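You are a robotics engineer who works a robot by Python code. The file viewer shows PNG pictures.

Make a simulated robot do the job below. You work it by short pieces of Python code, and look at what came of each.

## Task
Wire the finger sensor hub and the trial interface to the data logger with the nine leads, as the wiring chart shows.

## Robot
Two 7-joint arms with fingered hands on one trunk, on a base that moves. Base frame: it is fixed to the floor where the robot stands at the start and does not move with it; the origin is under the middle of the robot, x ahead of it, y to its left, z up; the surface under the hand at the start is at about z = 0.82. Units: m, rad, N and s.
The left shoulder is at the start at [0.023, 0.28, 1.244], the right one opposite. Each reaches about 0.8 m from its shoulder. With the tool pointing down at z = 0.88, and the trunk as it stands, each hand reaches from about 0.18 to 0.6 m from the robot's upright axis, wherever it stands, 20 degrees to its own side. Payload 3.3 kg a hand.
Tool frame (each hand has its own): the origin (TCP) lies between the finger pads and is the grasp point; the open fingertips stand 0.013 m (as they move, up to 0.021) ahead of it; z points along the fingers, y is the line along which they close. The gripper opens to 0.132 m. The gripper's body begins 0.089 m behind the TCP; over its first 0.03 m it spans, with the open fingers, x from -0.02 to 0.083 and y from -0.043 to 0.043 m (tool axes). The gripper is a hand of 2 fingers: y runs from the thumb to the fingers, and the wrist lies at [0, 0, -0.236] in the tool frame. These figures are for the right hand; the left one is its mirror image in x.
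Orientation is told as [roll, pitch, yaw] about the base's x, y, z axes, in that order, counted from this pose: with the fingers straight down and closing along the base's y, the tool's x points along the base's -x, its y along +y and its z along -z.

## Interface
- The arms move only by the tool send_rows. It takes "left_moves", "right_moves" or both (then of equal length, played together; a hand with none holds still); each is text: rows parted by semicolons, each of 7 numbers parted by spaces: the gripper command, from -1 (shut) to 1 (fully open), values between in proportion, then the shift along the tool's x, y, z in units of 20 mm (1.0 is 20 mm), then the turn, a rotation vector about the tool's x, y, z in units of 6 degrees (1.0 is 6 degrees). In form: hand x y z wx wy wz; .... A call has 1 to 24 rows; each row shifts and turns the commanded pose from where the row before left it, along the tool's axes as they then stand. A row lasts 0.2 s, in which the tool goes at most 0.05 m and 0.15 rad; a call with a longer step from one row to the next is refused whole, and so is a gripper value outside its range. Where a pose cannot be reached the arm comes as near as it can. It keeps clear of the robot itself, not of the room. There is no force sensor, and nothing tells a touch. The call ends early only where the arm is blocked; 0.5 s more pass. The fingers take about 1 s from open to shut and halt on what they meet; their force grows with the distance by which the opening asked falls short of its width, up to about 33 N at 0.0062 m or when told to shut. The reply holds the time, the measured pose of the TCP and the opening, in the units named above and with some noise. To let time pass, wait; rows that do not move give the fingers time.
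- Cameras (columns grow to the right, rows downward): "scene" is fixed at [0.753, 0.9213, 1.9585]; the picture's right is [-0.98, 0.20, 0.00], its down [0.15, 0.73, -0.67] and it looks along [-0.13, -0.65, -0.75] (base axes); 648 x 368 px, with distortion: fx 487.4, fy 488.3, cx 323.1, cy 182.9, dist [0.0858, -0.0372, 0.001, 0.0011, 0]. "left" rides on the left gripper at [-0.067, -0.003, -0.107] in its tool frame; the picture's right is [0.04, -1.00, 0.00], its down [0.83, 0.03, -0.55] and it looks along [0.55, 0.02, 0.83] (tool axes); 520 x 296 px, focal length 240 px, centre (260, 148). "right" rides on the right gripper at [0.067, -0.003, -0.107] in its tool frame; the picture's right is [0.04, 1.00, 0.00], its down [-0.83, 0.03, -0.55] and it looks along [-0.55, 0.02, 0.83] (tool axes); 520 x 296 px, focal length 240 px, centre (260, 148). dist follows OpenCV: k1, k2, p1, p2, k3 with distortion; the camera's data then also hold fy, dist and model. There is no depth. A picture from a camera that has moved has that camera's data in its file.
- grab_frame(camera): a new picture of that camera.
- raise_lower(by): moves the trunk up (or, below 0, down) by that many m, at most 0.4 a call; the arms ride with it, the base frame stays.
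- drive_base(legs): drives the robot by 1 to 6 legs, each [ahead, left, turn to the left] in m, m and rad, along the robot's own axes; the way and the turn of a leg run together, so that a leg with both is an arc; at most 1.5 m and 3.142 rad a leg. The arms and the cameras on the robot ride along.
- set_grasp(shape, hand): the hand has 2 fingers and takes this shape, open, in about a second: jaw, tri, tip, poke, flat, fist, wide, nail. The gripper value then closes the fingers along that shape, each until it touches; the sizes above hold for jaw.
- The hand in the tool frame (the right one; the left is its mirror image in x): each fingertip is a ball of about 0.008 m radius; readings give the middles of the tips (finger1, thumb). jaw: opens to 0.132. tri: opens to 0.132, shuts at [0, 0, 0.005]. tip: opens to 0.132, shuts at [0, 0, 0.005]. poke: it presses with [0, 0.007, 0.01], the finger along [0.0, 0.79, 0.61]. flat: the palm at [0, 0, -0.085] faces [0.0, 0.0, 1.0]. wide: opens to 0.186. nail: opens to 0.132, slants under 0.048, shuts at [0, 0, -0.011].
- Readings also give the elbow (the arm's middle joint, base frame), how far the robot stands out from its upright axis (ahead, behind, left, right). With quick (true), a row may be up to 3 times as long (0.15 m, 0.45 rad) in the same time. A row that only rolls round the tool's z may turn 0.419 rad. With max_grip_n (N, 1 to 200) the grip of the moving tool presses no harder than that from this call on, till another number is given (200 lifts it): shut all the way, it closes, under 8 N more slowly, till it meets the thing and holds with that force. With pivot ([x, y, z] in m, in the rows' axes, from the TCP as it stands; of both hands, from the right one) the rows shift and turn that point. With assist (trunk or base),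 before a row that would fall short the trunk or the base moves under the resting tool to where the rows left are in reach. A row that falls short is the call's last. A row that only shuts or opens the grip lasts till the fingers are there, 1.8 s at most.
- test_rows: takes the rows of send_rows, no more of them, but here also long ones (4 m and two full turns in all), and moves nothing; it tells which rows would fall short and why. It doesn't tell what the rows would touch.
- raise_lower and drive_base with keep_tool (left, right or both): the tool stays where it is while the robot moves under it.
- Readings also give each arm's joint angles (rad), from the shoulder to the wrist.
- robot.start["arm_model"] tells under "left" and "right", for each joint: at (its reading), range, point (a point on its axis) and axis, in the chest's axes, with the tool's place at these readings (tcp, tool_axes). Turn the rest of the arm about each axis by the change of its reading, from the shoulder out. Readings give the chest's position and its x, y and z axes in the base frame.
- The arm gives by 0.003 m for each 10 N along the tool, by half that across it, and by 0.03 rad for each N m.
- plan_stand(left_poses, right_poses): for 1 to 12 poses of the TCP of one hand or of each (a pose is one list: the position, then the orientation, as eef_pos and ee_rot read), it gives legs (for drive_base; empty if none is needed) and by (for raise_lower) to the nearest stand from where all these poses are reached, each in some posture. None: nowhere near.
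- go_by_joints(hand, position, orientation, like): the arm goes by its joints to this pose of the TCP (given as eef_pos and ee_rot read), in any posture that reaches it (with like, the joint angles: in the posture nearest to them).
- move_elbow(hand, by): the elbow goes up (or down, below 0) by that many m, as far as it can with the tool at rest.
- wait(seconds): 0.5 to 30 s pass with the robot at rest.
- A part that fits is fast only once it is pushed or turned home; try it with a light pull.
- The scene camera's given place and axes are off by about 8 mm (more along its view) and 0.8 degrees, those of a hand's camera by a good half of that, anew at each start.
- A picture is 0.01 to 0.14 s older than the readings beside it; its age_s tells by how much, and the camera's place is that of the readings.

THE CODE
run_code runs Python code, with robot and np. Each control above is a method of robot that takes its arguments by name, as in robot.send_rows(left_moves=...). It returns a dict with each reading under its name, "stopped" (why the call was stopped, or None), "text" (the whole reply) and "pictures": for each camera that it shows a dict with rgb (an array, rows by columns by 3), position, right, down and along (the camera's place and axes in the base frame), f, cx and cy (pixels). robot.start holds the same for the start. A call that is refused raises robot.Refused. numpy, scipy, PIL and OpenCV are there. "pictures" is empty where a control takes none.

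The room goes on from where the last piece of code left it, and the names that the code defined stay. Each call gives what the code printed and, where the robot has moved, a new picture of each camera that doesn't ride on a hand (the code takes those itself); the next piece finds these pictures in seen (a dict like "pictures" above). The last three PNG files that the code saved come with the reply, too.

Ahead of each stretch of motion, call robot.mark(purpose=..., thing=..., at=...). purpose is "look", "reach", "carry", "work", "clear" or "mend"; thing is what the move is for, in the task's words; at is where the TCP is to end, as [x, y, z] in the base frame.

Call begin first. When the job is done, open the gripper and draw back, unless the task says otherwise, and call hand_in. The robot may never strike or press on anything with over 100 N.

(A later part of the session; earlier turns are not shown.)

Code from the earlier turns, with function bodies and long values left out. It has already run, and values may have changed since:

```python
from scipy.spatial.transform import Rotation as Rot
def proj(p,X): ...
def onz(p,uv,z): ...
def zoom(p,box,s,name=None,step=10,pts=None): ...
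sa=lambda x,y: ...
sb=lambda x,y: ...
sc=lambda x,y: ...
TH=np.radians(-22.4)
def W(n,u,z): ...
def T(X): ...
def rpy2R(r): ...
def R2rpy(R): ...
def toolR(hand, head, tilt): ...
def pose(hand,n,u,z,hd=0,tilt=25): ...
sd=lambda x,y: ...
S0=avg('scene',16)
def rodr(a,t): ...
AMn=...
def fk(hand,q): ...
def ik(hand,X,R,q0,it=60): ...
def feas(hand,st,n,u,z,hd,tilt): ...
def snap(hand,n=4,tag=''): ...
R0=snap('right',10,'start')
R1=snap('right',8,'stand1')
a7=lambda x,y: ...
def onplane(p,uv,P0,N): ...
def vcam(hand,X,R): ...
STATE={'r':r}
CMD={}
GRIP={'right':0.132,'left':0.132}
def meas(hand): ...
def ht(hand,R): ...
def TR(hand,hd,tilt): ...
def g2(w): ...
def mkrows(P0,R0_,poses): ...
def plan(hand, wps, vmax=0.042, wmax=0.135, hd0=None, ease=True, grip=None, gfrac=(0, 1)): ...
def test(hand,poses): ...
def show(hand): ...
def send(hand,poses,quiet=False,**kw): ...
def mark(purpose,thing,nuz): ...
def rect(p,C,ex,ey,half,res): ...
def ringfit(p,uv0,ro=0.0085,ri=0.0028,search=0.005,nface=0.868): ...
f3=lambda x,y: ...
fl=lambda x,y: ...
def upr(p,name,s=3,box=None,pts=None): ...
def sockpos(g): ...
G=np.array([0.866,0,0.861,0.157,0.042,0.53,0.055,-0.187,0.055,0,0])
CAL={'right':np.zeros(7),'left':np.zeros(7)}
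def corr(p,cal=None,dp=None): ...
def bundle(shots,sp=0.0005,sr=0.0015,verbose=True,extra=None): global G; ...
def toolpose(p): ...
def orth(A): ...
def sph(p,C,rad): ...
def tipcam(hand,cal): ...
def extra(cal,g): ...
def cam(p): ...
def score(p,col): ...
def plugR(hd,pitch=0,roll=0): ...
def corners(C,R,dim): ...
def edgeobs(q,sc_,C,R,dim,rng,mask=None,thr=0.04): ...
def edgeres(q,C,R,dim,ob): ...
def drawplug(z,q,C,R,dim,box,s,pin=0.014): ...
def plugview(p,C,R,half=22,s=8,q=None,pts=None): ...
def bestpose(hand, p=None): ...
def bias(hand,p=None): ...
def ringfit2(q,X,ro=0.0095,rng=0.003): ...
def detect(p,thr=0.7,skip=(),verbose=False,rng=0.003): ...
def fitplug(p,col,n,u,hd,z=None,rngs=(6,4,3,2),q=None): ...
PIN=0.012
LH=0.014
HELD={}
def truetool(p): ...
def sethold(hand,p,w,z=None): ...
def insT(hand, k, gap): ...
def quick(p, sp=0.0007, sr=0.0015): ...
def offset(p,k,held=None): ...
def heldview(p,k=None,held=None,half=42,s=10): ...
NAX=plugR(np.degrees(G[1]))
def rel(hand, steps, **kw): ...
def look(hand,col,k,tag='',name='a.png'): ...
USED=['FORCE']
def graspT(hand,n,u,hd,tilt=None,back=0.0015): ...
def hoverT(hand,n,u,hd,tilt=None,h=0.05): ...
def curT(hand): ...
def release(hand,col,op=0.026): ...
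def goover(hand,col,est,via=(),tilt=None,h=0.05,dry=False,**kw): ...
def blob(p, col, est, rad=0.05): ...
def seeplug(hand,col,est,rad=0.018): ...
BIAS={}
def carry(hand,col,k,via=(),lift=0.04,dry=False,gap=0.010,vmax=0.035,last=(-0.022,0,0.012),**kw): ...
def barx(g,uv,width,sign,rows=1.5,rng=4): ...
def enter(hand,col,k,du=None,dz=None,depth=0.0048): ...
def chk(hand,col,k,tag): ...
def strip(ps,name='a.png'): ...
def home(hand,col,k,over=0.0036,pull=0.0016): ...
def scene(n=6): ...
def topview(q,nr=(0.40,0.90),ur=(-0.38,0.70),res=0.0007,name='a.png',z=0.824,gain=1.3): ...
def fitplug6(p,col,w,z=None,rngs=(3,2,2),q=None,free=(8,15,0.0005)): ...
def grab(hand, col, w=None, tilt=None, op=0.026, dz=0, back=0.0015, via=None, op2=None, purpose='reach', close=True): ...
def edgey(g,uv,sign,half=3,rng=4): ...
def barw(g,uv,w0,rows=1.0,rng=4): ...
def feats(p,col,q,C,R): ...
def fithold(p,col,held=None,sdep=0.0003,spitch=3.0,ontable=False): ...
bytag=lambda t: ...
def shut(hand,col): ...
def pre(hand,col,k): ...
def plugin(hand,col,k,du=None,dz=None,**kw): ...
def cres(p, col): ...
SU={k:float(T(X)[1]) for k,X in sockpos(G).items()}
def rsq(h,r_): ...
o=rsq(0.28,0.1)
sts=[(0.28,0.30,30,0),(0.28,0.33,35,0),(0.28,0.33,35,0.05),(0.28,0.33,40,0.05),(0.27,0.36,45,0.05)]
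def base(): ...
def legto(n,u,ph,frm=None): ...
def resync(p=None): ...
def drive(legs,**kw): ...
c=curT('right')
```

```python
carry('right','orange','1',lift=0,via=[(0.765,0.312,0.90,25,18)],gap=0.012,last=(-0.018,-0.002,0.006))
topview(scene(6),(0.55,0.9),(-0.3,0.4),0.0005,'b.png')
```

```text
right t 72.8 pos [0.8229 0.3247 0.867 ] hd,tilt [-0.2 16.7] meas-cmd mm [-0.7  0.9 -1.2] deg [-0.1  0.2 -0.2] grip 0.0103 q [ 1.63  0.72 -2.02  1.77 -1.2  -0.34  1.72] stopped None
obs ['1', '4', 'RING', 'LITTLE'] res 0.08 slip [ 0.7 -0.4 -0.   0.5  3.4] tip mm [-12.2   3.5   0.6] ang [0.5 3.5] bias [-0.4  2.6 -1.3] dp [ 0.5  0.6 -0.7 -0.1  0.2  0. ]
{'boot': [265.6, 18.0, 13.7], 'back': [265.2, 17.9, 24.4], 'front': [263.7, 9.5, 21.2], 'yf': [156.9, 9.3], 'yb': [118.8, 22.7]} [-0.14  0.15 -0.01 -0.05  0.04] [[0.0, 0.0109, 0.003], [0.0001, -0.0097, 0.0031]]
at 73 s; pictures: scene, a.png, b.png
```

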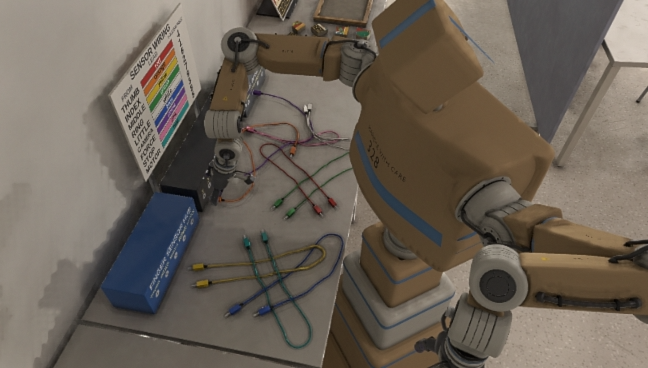

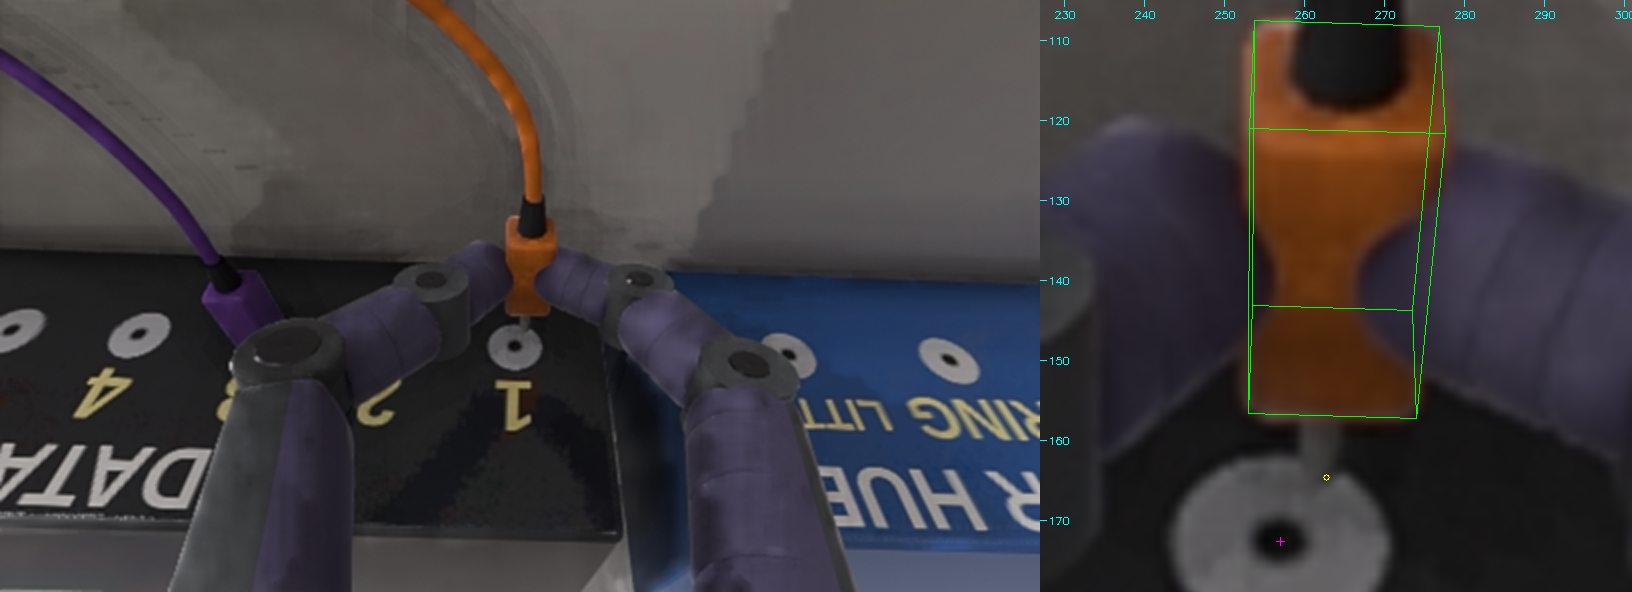

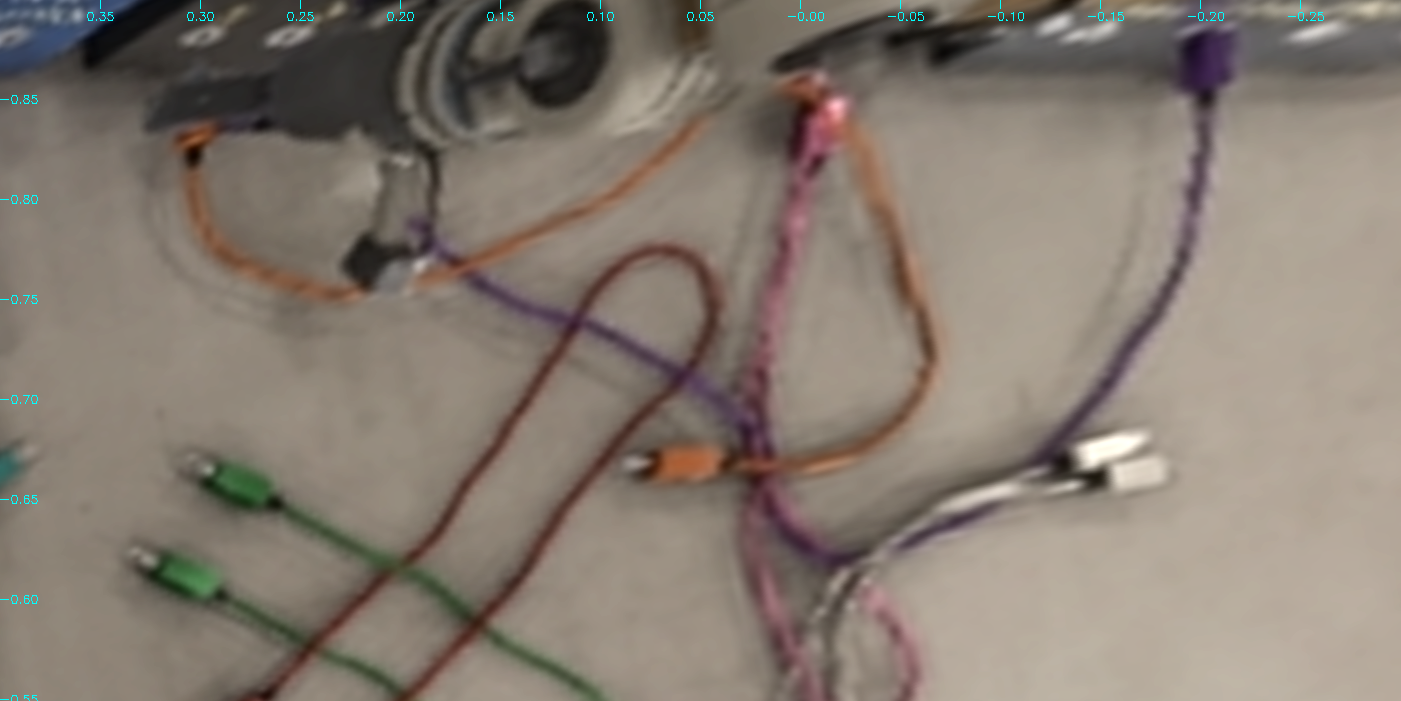

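```python
def enter(hand,col,k,du=0,dz=0,depth=0.0045,gain=0.8):
    # du,dz: extra aim on top of the measured correction
    p,h,o,a=STATE['pre']; HELD[hand]=h
    Xt,Rt=truetool(p); Xc,Rc_=CMD[hand]; STATE['b0']=T(Xt-Xc)
    tip=Xt+Rt@(h[0]+h[1][:,0]*(LH+PIN)); ax=Rt@h[1][:,0]; rv=np.cross(ax,NAX[:,0])*gain
    rv=rv*min(1,np.radians(8)/max(np.linalg.norm(rv),1e-9)); D=Rot.from_rotvec(rv).as_matrix()
    def at(x,f=1):
        Df=Rot.from_rotvec(rv*f).as_matrix(); tgt=sockpos(G)[k]+NAX@np.array([x,o[1]*(1-f)+du*f,o[2]*(1-f)+(dz-0.0005)*f])
        return (tgt+Df@(Xt-tip)-(Xt-Xc),Df@Rc_,GRIP[hand])
    mark('work',col+' lead',insT(hand,k,-PIN))
    send(hand,[at(o[0]*0.68,0.75),at(o[0]*0.33),at(-0.0003),at(depth)],quiet=True)
    return chk(hand,col,k,'enter')
def home(hand,col,k,over=0.0048,pull=0.0016):
    p,o,lag=STATE['enter']
    D=PIN+0.0005-o[0]+lag[0]+over; dz=-0.0008
    rel(hand,[(D*0.45,0,dz/2),(D*0.8,0,dz),(D,0,dz)],quiet=True)
    p1,o1,lag1=chk(hand,col,k,'home'); c=cres(p1,col); print('ring',c)
    for i in range(2):
        if c<6.0 or lag1[0]<-0.0085: break
        d=min(0.003,(c-5.2)/1.1*0.001+0.001); rel(hand,[(d*0.6,0,-0.0005),(d,0,-0.0008)],quiet=True); dz-=0.0008
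        p1,o1,lag1=chk(hand,col,k,'home'); c=cres(p1,col); print('ring',c)
    if c>=6.0: strip([STATE['pre'][0],p,p1]); print('NOT FLUSH'); return False
    return pullchk(hand,col,k,pull,-dz*0.6)
def pullchk(hand,col,k,pull=0.0016,up=0.0):
    p1,o1,lag1=STATE['home']; B=max(-lag1[0],0)+0.0006+pull
    rel(hand,[(-B*0.6,0,up),(-B,0,up)],quiet=True)
    p2,o2,lag2=chk(hand,col,k,'pull'); c=cres(p2,col); print('ring after pull',c)
    strip([STATE['pre'][0],STATE['enter'][0],p1,p2])
    if k not in USED: USED.append(k)
    return c<6.0
def plugin(hand,col,k,du=0,dz=0,**kw):
    p,o,lag=enter(hand,col,k,du,dz)
    h,v_=fithold(p,col); print('slip at entry',(v_*[1e3,1e3,1e3,1,1]).round(1))
    if lag[0]<-0.0025 or o[0]<0.002 or abs(v_[1])>0.0012 or abs(v_[4])>6:
        strip([STATE['pre'][0],p]); print('ENTRY DOUBTFUL'); return False
    return home(hand,col,k,**kw)
print(plugin('right','orange','1',du=0.0004))
```

```text
enter obs ['4', 'RING', 'LITTLE'] tip mm [3.2 0.6 0.1] lag [-1.3  0.   0.7] lag(read) [-1.  -0.1  1. ] grip 0.0104
slip at entry [-0.1  0.2  0.  -0.3 -1. ]
home obs ['4', 'LITTLE'] tip mm [13.4  0.3 -0.7] lag [-3.9 -0.2  0.7] lag(read) [-4.4 -1.3  0.5] grip 0.0104
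ring 5.5
pull obs ['4', 'LITTLE'] tip mm [12.4 -0.3 -0.6] lag [ 1.1 -0.7  0.1] lag(read) [ 0.3 -0.3 -0.8] grip 0.0104
ring after pull 5.7
True
at 77 s; pictures: scene, a.png
```

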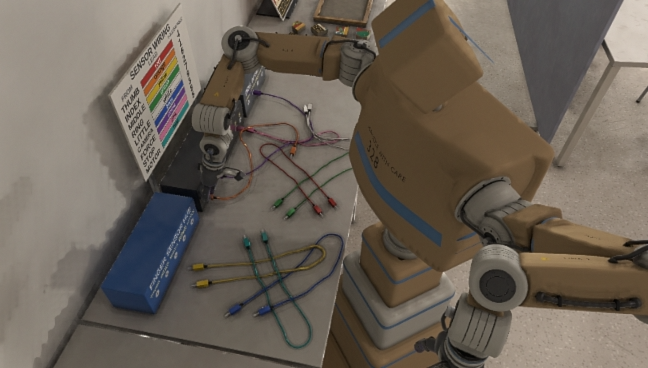

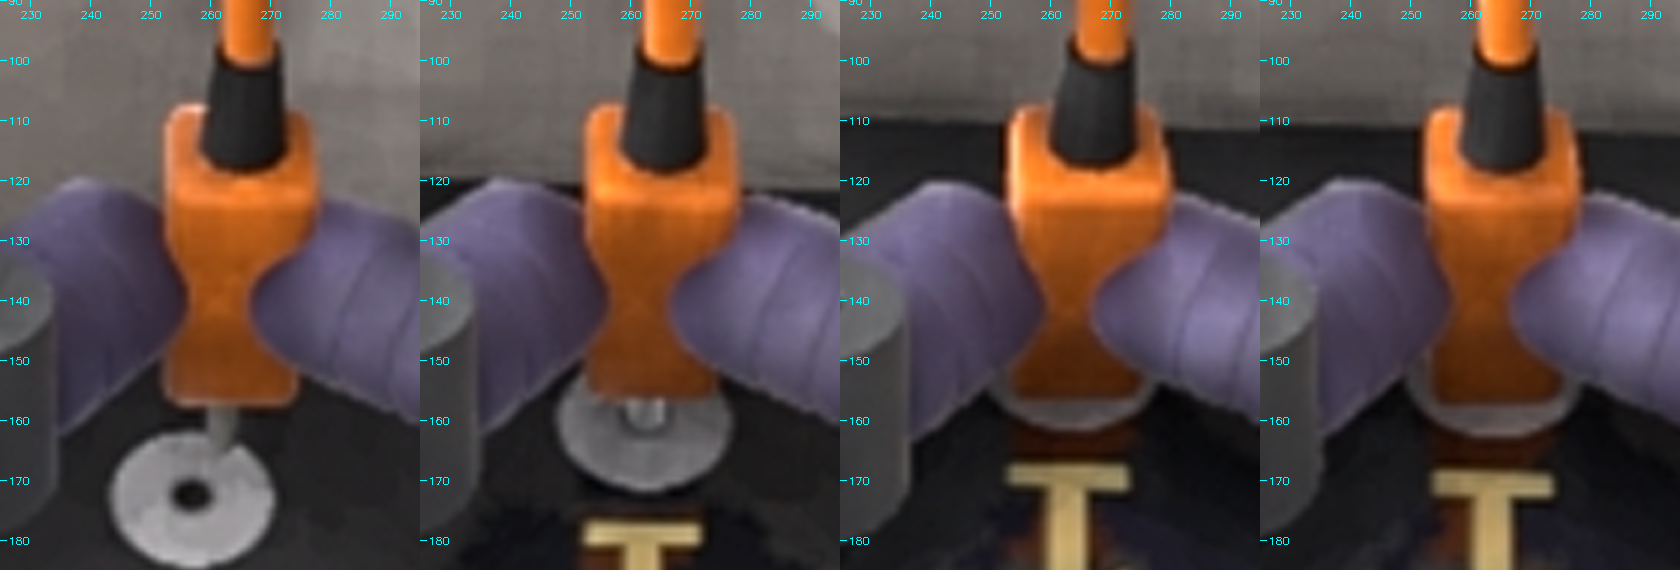

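```python
zoom(np.clip(R1['rgb']*1.4,0,255).astype(np.uint8),(360,0,520,160),9,'a.png')
zoom(np.clip(S0['rgb']*1.4,0,255).astype(np.uint8),(220,220,355,355),10,'b.png')
q=scene(10); zoom(np.clip(q['rgb']*1.4,0,255).astype(np.uint8),(220,95,320,185),12,'c.png')
```

```text
at 77 s; pictures: a.png, b.png, c.png
```

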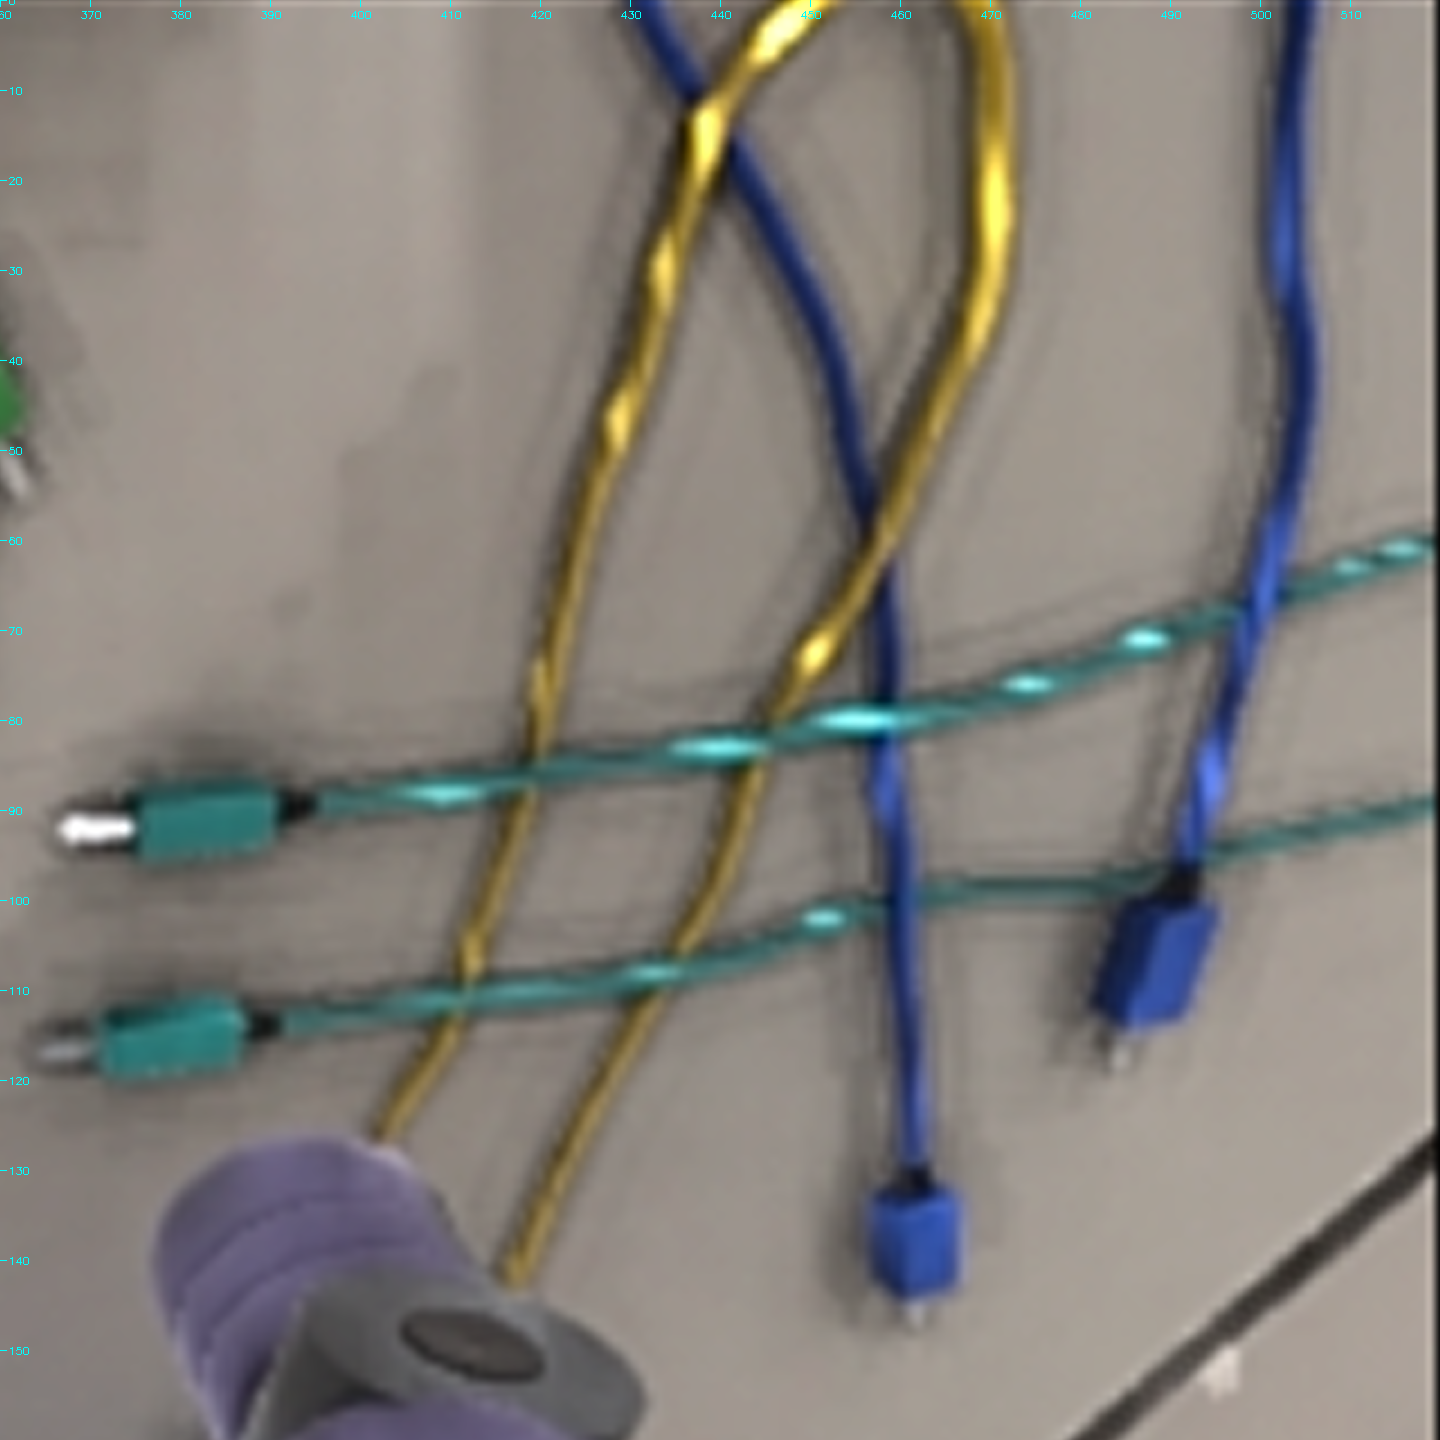

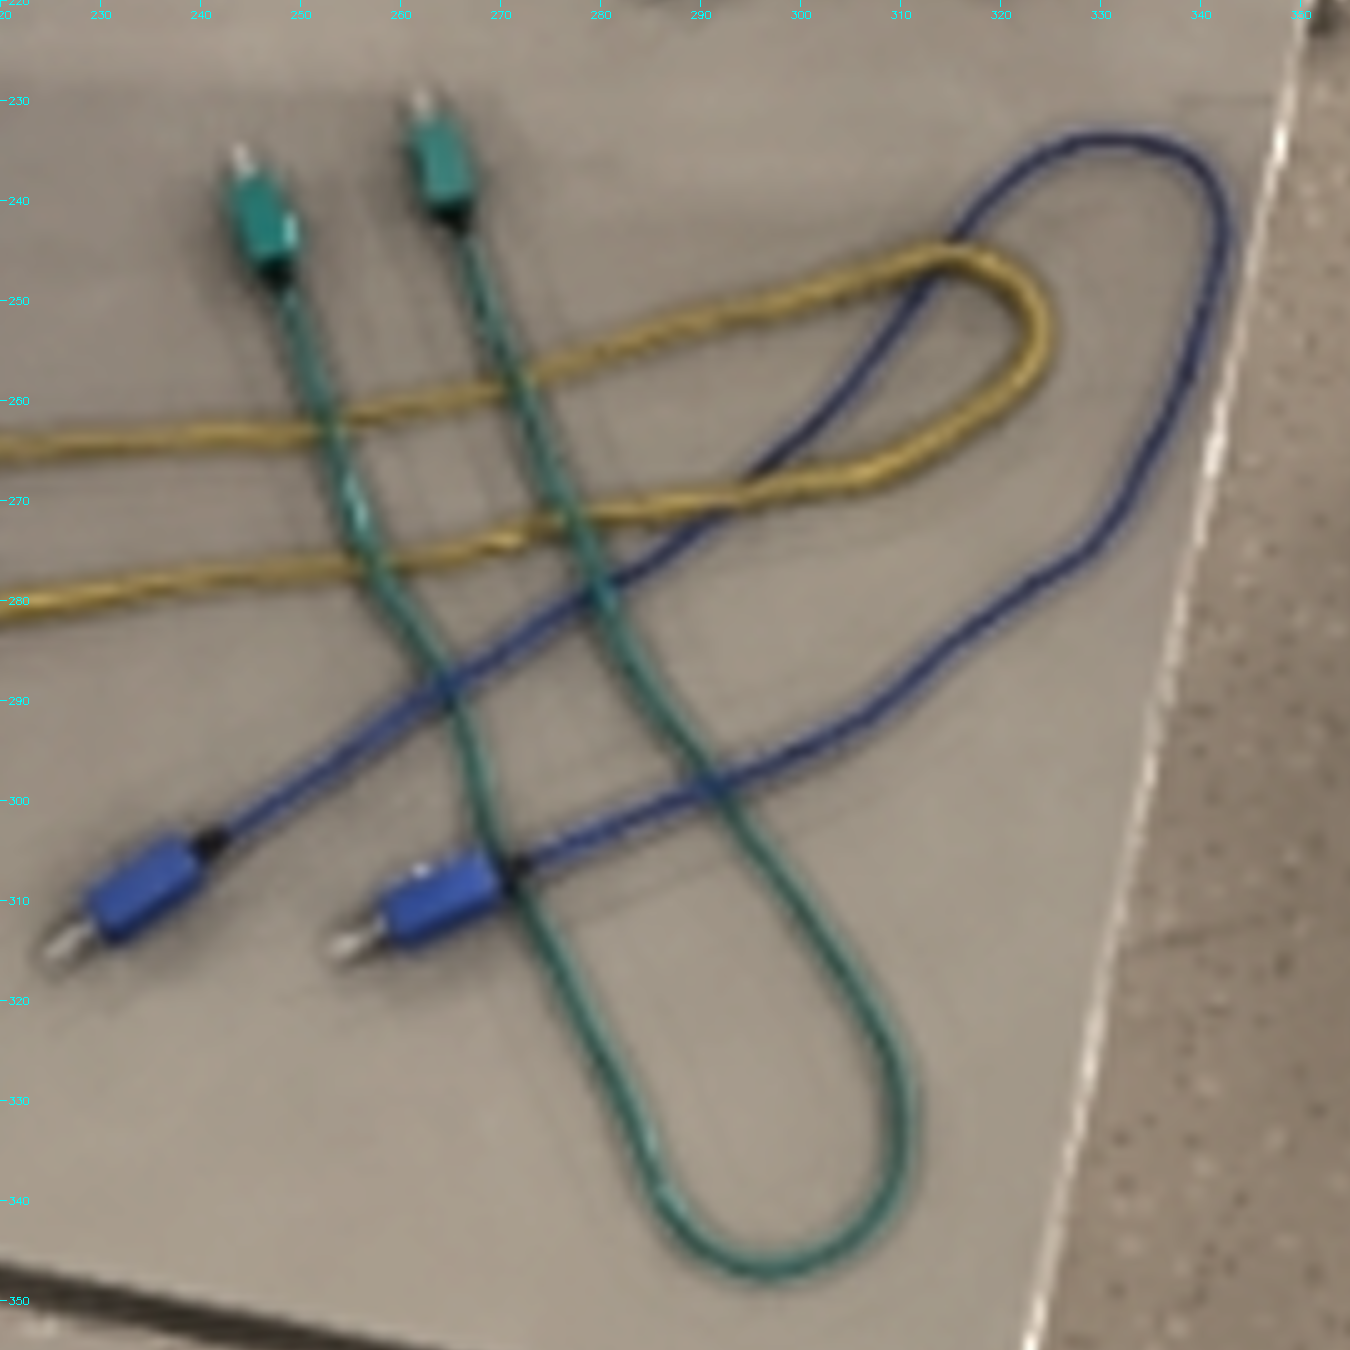

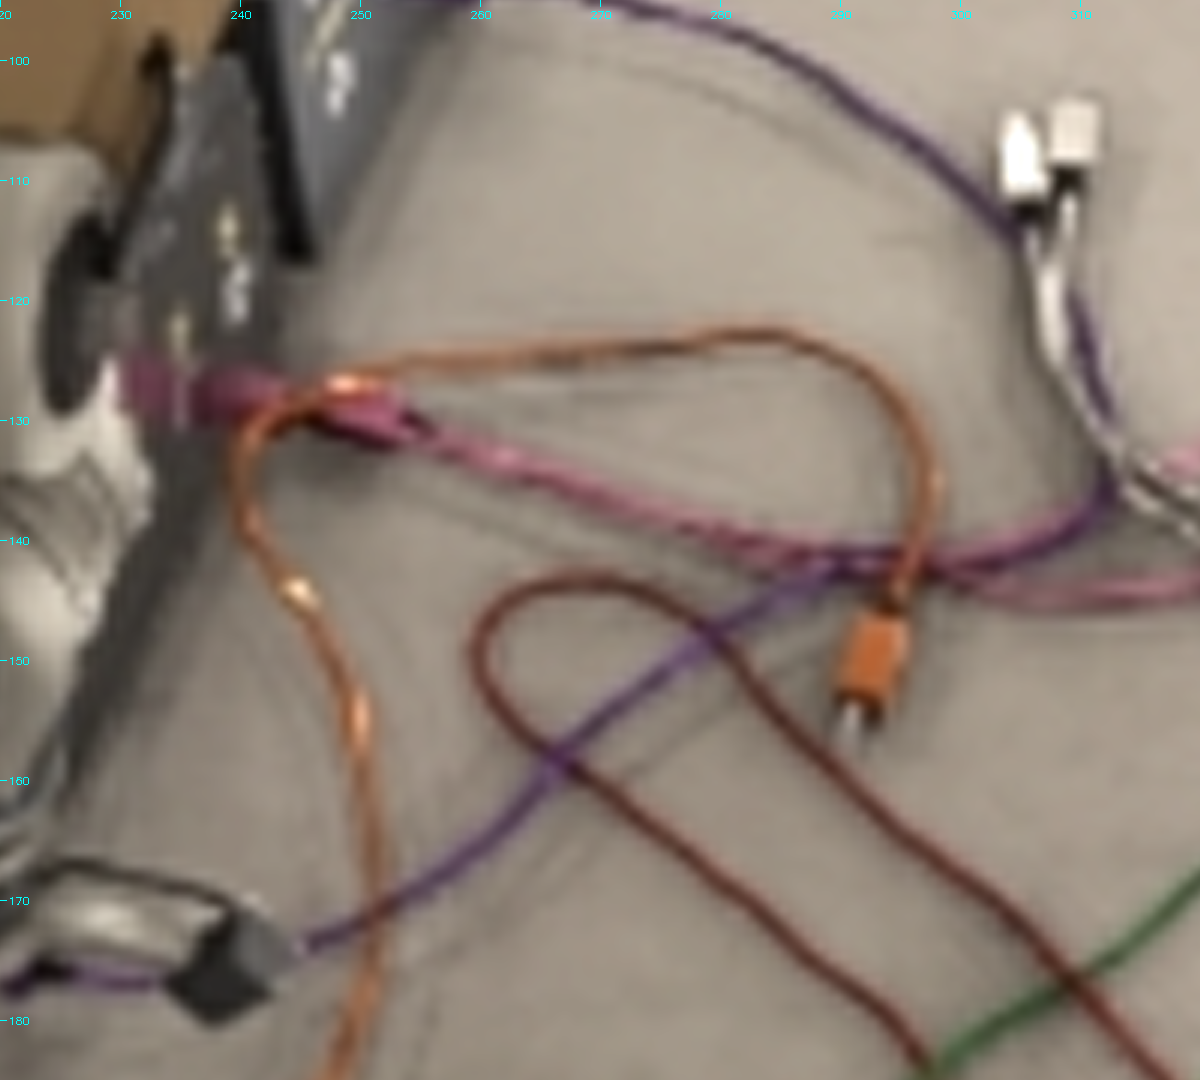

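```python
sts=[(0.2735,0.339,38.5,0),(0.275,0.37,45,0),(0.275,0.38,48,0),(0.275,0.40,50,0),(0.275,0.41,55,0)]
for k in ['THUMB','INDEX','RING','LITTLE','7','STOP']:
    print(k.ljust(7),np.round([feas('right',st,0.853,SU[k],0.868,0,18)[0] for st in sts],2),np.round([feas('right',st,0.853,SU[k],0.868,0,26)[0] for st in sts],2))
for st in sts:
    o=rsq(0.265,0.1); o=np.vstack([o+(np.roll(o,-1,0)-o)*t for t in np.linspace(0,1,15)]); a=np.radians(st[2]); o=o@np.array([[np.cos(a),np.sin(a)],[-np.sin(a),np.cos(a)]])+st[:2]
    print(st,[round(np.linalg.norm(o-c,axis=1).min(),3) for c in ([0.465,0.655],[0.40,0.745])])
for ks in (['INDEX'],['INDEX','STOP'],['THUMB']):
    r=robot.plan_stand(right_poses=[pose('right',0.855,SU[k],0.868,0,20) for k in ks]); print(ks,r['text'])
```

```text
THUMB   [-0.22 -0.05  0.08  0.15  0.28] [-0.25 -0.01  0.11  0.15  0.24]
INDEX   [-0.12  0.11  0.24  0.29  0.29] [-0.09  0.14  0.24  0.25  0.25]
RING    [0.23 0.31 0.31 0.29 0.27] [0.23 0.27 0.26 0.25 0.22]
LITTLE  [0.32 0.31 0.3  0.28 0.24] [0.29 0.27 0.25 0.23 0.19]
7       [0.48 0.53 0.52 0.51 0.44] [0.46 0.43 0.43 0.45 0.47]
STOP    [ 0.72  0.43  0.31 -0.04 -0.16] [ 0.57  0.37  0.36  0.29 -0.06]
(0.2735, 0.339, 38.5, 0) [np.float64(0.082), np.float64(0.101)]
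(0.275, 0.37, 45, 0) [np.float64(0.071), np.float64(0.089)]
(0.275, 0.38, 48, 0) [np.float64(0.067), np.float64(0.09)]
(0.275, 0.4, 50, 0) [np.float64(0.053), np.float64(0.08)]
(0.275, 0.41, 55, 0) [np.float64(0.045), np.float64(0.081)]
['INDEX'] legs: [[0.0, 0.0, 0.524]]
by: 0.0
['INDEX', 'STOP'] legs: [[0.0, -0.075, 0.0], [0.0, 0.0, 0.524]]
by: -0.1
['THUMB'] legs: [[0.0, 0.0, 0.524]]
by: -0.1
at 77 s; pictures: scene
```

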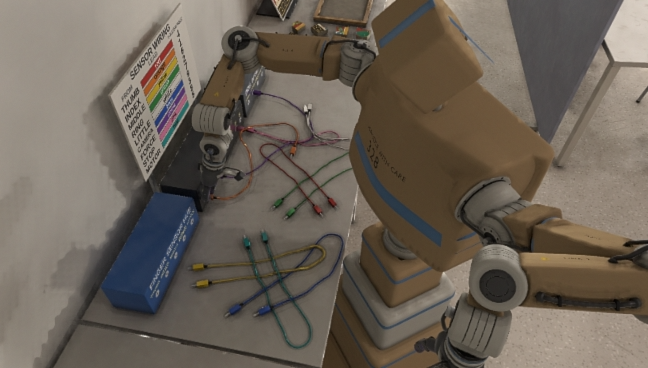

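```python
def sceneplug(col,est,q=None,rad=0.02):
    q=q or scene(6); q['hand']='scene0'; CAL['scene0']=np.zeros(7)
    e=blob(q,col,est,rad); w,n_,rms=fitplug(q,col,*e,rngs=(2,2,1.5)); print('scene',col,np.round(e,3),w,round(rms,2)); return w
eb=sceneplug('orange',(0.667,0.06,90))
up=release('right','orange')
w=goover('right','orange',eb,via=[up+[0,0,0.01,0,0],(0.745,0.20,0.92,40,18)])
```

```text
scene orange [ 0.666  0.067 99.   ] [ 0.6677  0.0601 91.5203] 0.16
right t 81.9 pos [0.666  0.0445 0.885 ] hd,tilt [91.2 18.3] meas-cmd mm [-1.6  0.1 -0.2] deg [ 0.3  0.2 -0.3] grip 0.03 q [ 1.64  2.2  -1.91  2.23 -1.16  0.05 -0.92] stopped None
plug [ 0.6668  0.062  88.115 ] n 60 rms 0.24 moved [-0.9  1.9 -3.4] obs ['4', '5']
at 82 s; pictures: scene, a.png
```

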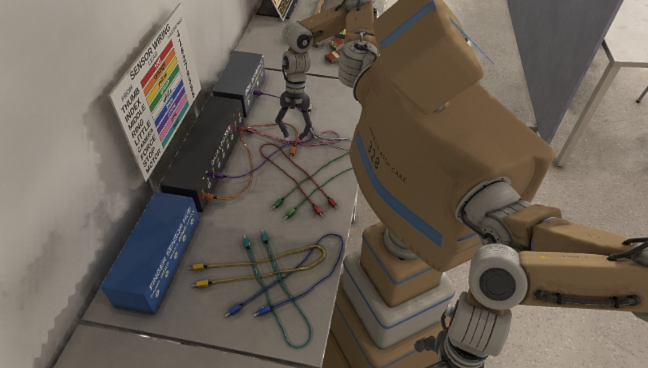

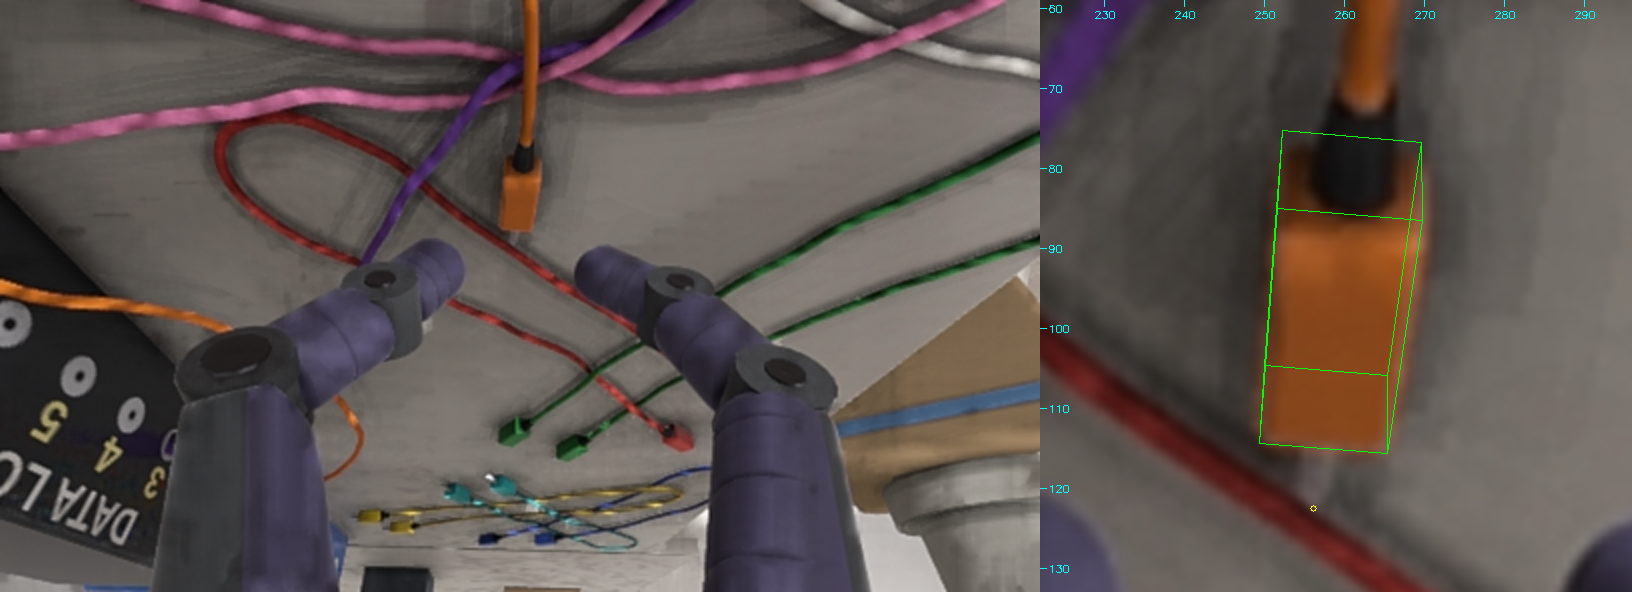

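```python
grab('right','orange',op=0.026,back=0.002)
```

```text
bias [-1.5 -1.  -0.8]
down: high by mm 0.1 [[0.0004, 0.0196, 0.005], [0.0005, -0.0209, 0.0052]]
held Ct [-1.   0.9 10.1] yaw,pitch [-0.9 -2.4] tool z 0.8352 obs ['4'] grip 0.0096 [[0.0005, 0.0115, 0.0053], [-0.0005, -0.01, 0.0039]] {'boot': [263.7, 16.2, 14.7], 'back': [264.1, 18.5, 25.2], 'front': [261.0, 14.7, 21.0], 'yf': [154.4, 8.6], 'yb': [120.9, 26.8]} [ 0.31 -0.34  0.03  0.02 -0.03]
at 85 s; pictures: scene, a.png
```

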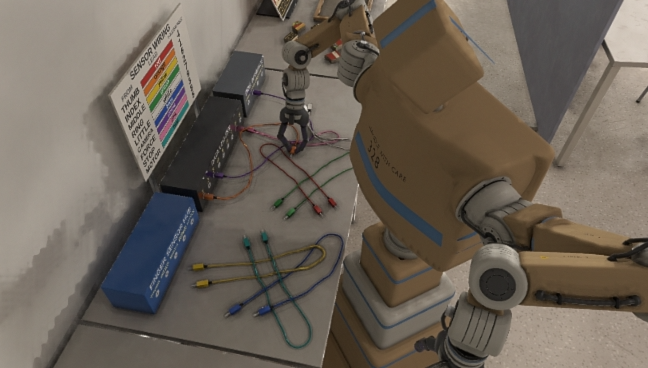

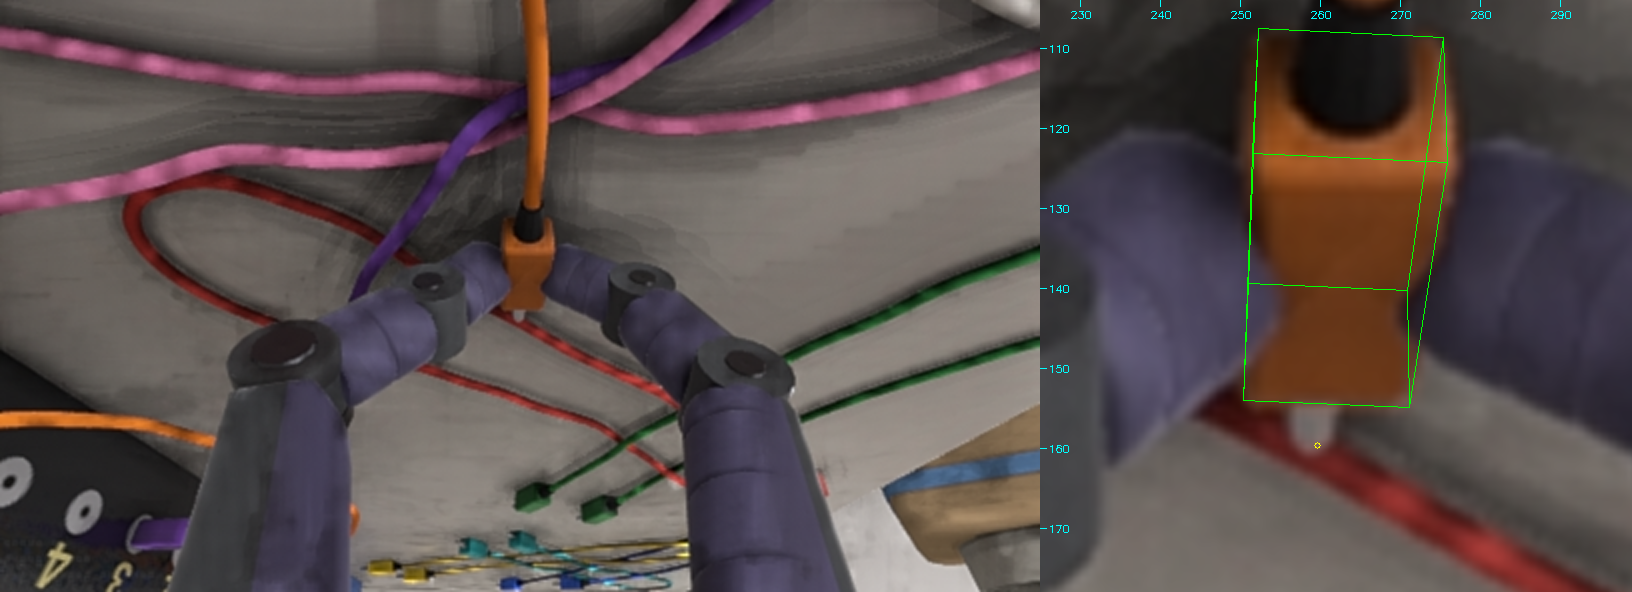

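```python
def fixpitch(hand,pitch):
    C,R=HELD[hand]; d=C-tipcam(hand,CAL[hand])['position']; d/=np.linalg.norm(d)
    HELD[hand]=(C-d*0.0125*max(abs(np.sin(np.radians(pitch)))-0.015,0)/0.7,R)
fixpitch('right',-2.4)
c=curT('right'); mark('carry','orange lead',insT('right','INDEX',0.012))
ps=plan('right',[c+[0.003,0.003,0.04,0,0],(0.735,0.16,0.965,70,18),(0.79,0.35,0.965,35,18)]); t=test('right',ps); print(t); assert t.startswith('every')
send('right',ps)
drive([legto(0.275,0.385,49)]); show('right')
topview(scene(6),(0.4,0.9),(-0.38,0.7),0.0007,'b.png')
```

```text
every row is in reach
right fingertips at the last pose, as now bent (base frame): [[0.863, 0.036, 0.96], [0.867, 0.014, 0.962]]
right t 87.2 pos [0.791  0.3521 0.9671] hd,tilt [35.1 17.9] meas-cmd mm [1.  2.1 2.1] deg [0.1 0.2 0.1] grip 0.0095 q [ 1.92  0.84 -1.96  2.08 -1.25 -0.17  1.27] stopped None
base [ 0.2713  0.3819 49.0425] stopped None chest z 1.2435
right t 88.6 pos [0.7813 0.4915 0.9665] hd,tilt [45.6 18. ] meas-cmd mm [0. 0. 0.] deg [0. 0. 0.] grip 0.0095 q [ 1.92  0.84 -1.96  2.08 -1.25 -0.17  1.27] stopped None
at 89 s; pictures: scene, b.png
```

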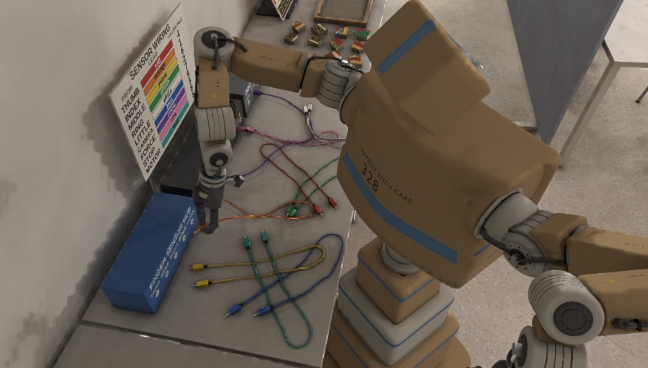

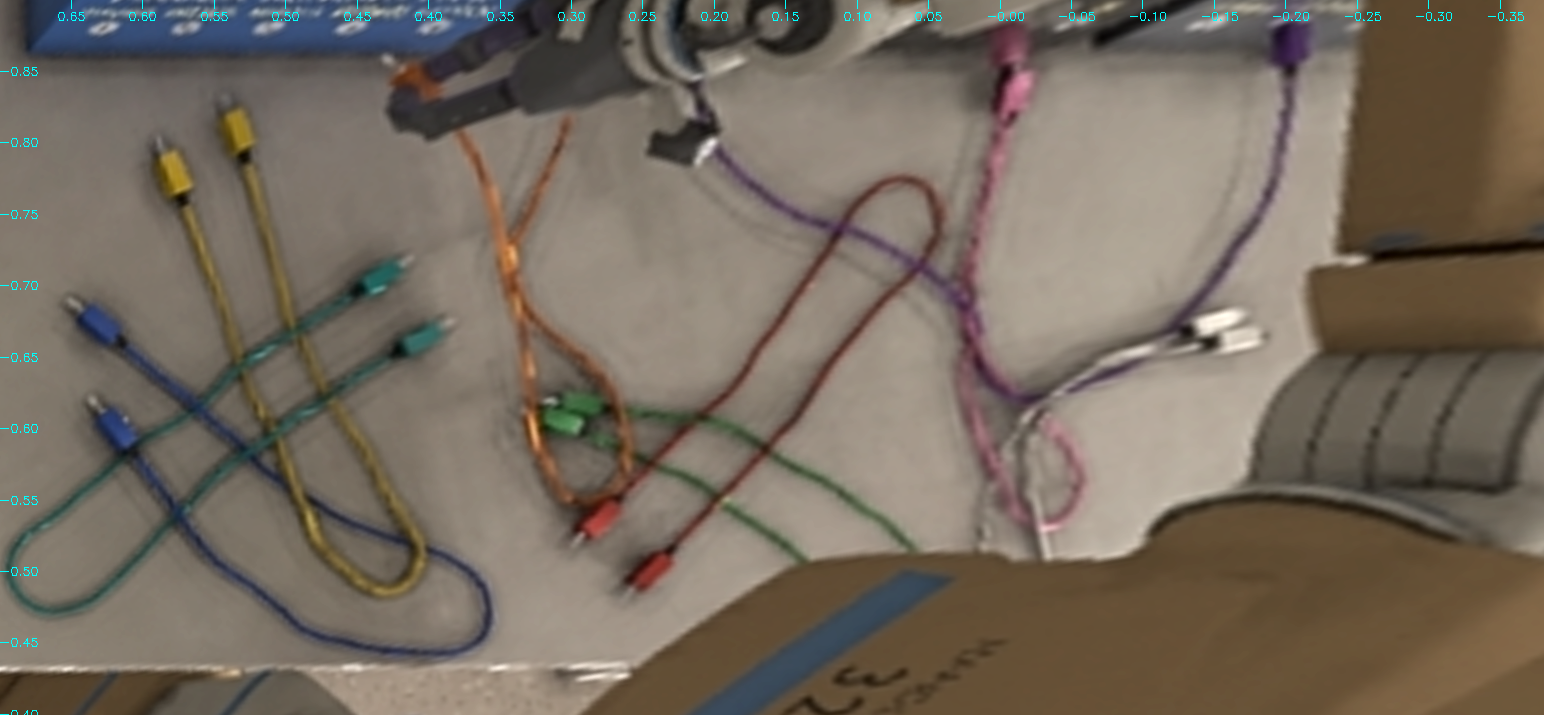

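```python
carry('right','orange','INDEX',lift=0,via=[(0.803,0.478,0.895,48,18),(0.806,0.54,0.882,38,19),(0.808,0.582,0.876,8,20)],gap=0.012,last=None,vmax=0.03)
topview(scene(6),(0.4,0.9),(0.0,0.7),0.0005,'b.png')
```

```text
right t 91.5 pos [0.8203 0.5863 0.8667] hd,tilt [ 1.  20.3] meas-cmd mm [-1.7 -0.5 -1.3] deg [-0.2  0.1 -0.2] grip 0.0095 q [ 1.57  0.28 -1.93  1.18 -1.29 -0.23  1.77] stopped None
obs ['INDEX', 'RING'] res 0.04 slip [-0.6 -0.2 -0.   1.   1. ] tip mm [-13.8   2.3  -0.2] ang [0.9 1. ] bias [-2.   2.6 -0.8] dp [ 0.1  1.8 -0.3  0.6 -0.2 -0.2]
{'boot': [262.4, 21.1, 14.0], 'back': [262.0, 22.1, 25.4], 'front': [260.3, 16.5, 21.5], 'yf': [155.1, 17.8], 'yb': [120.7, 21.4]} [-0.09  0.1  -0.01 -0.01  0.01] [[-0.0006, 0.0108, 0.004], [0.0002, -0.0105, 0.0031]]
at 92 s; pictures: scene, a.png, b.png
```

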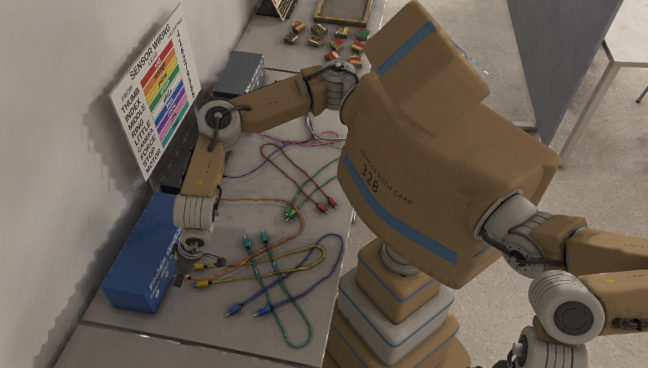

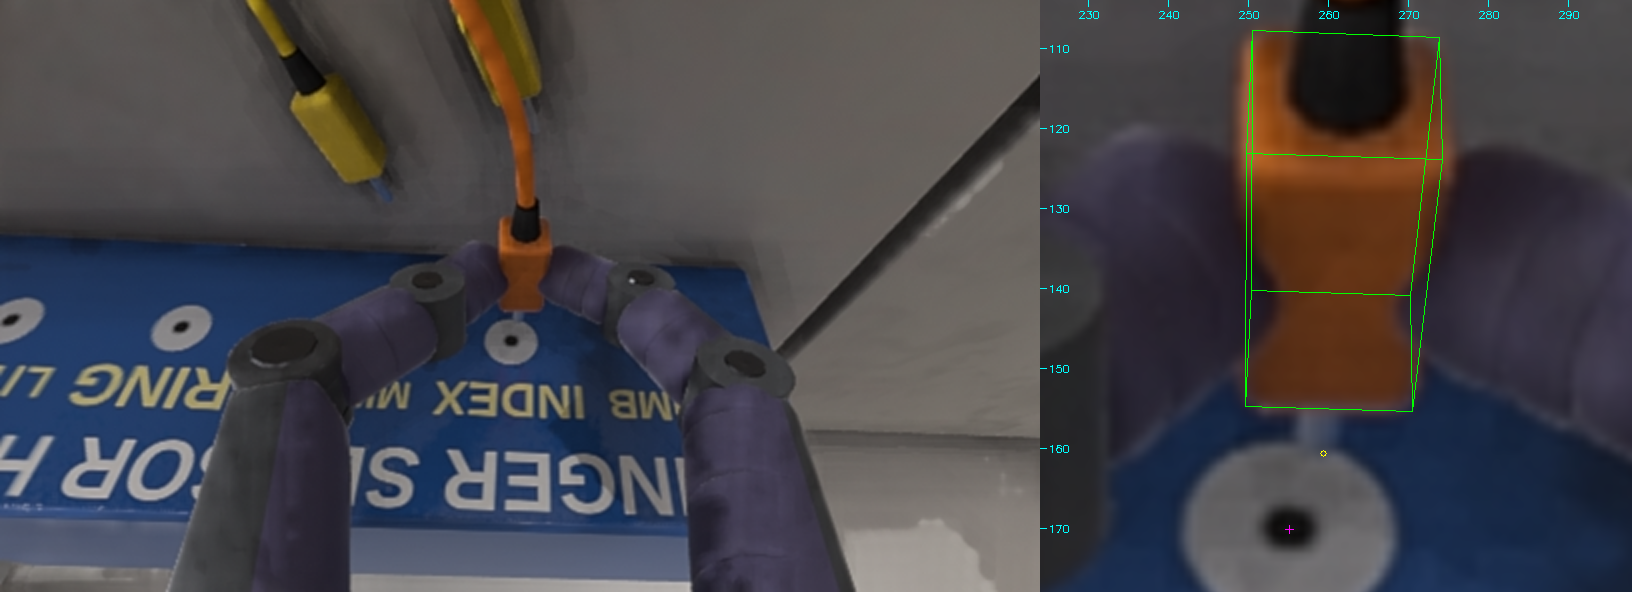

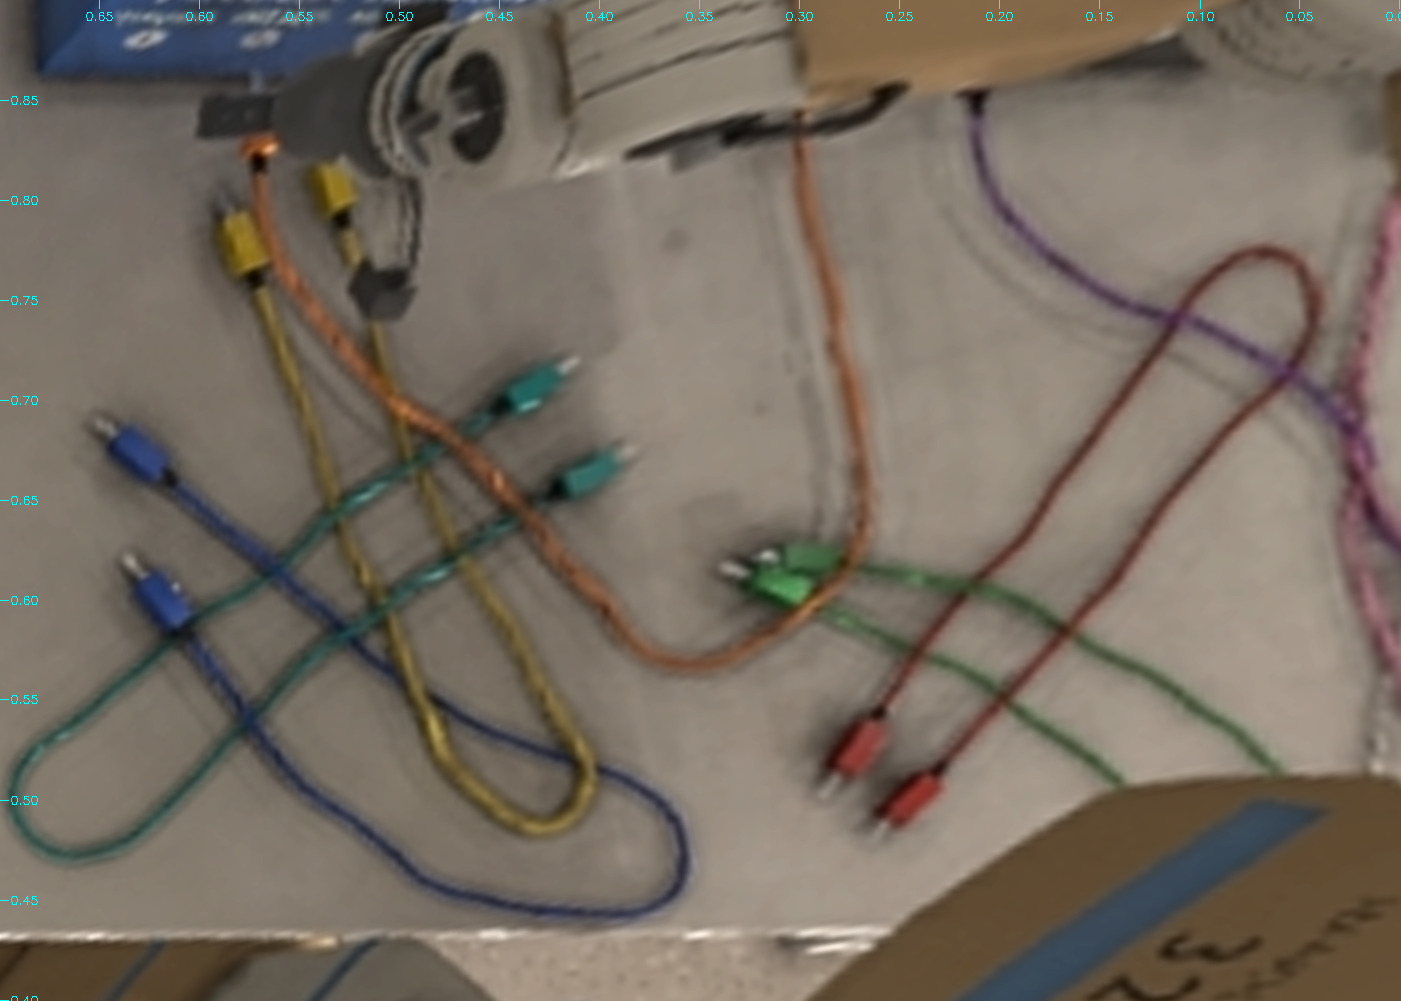

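```python
print(plugin('right','orange','INDEX',du=0.0004))
```

```text
enter obs ['RING'] tip mm [ 4.6 -0.  -0.5] lag [ 0.1 -0.4  0.1] lag(read) [-0.8 -0.3  0.9] grip 0.0096
slip at entry [-0.1  0.2  0.   0.1 -1.3]
home obs ['THUMB', 'MIDDLE', 'RING'] tip mm [14.6  0.8 -1.5] lag [-2.7  0.4 -0.1] lag(read) [-2.5 -0.1  0.1] grip 0.0098
ring 5.3
pull obs ['THUMB', 'MIDDLE', 'RING'] tip mm [13.9  0.6 -1.2] lag [ 1.6  0.3 -0.3] lag(read) [ 2.2 -0.8  0. ] grip 0.0098
ring after pull 5.7
True
at 95 s; pictures: scene, a.png
```

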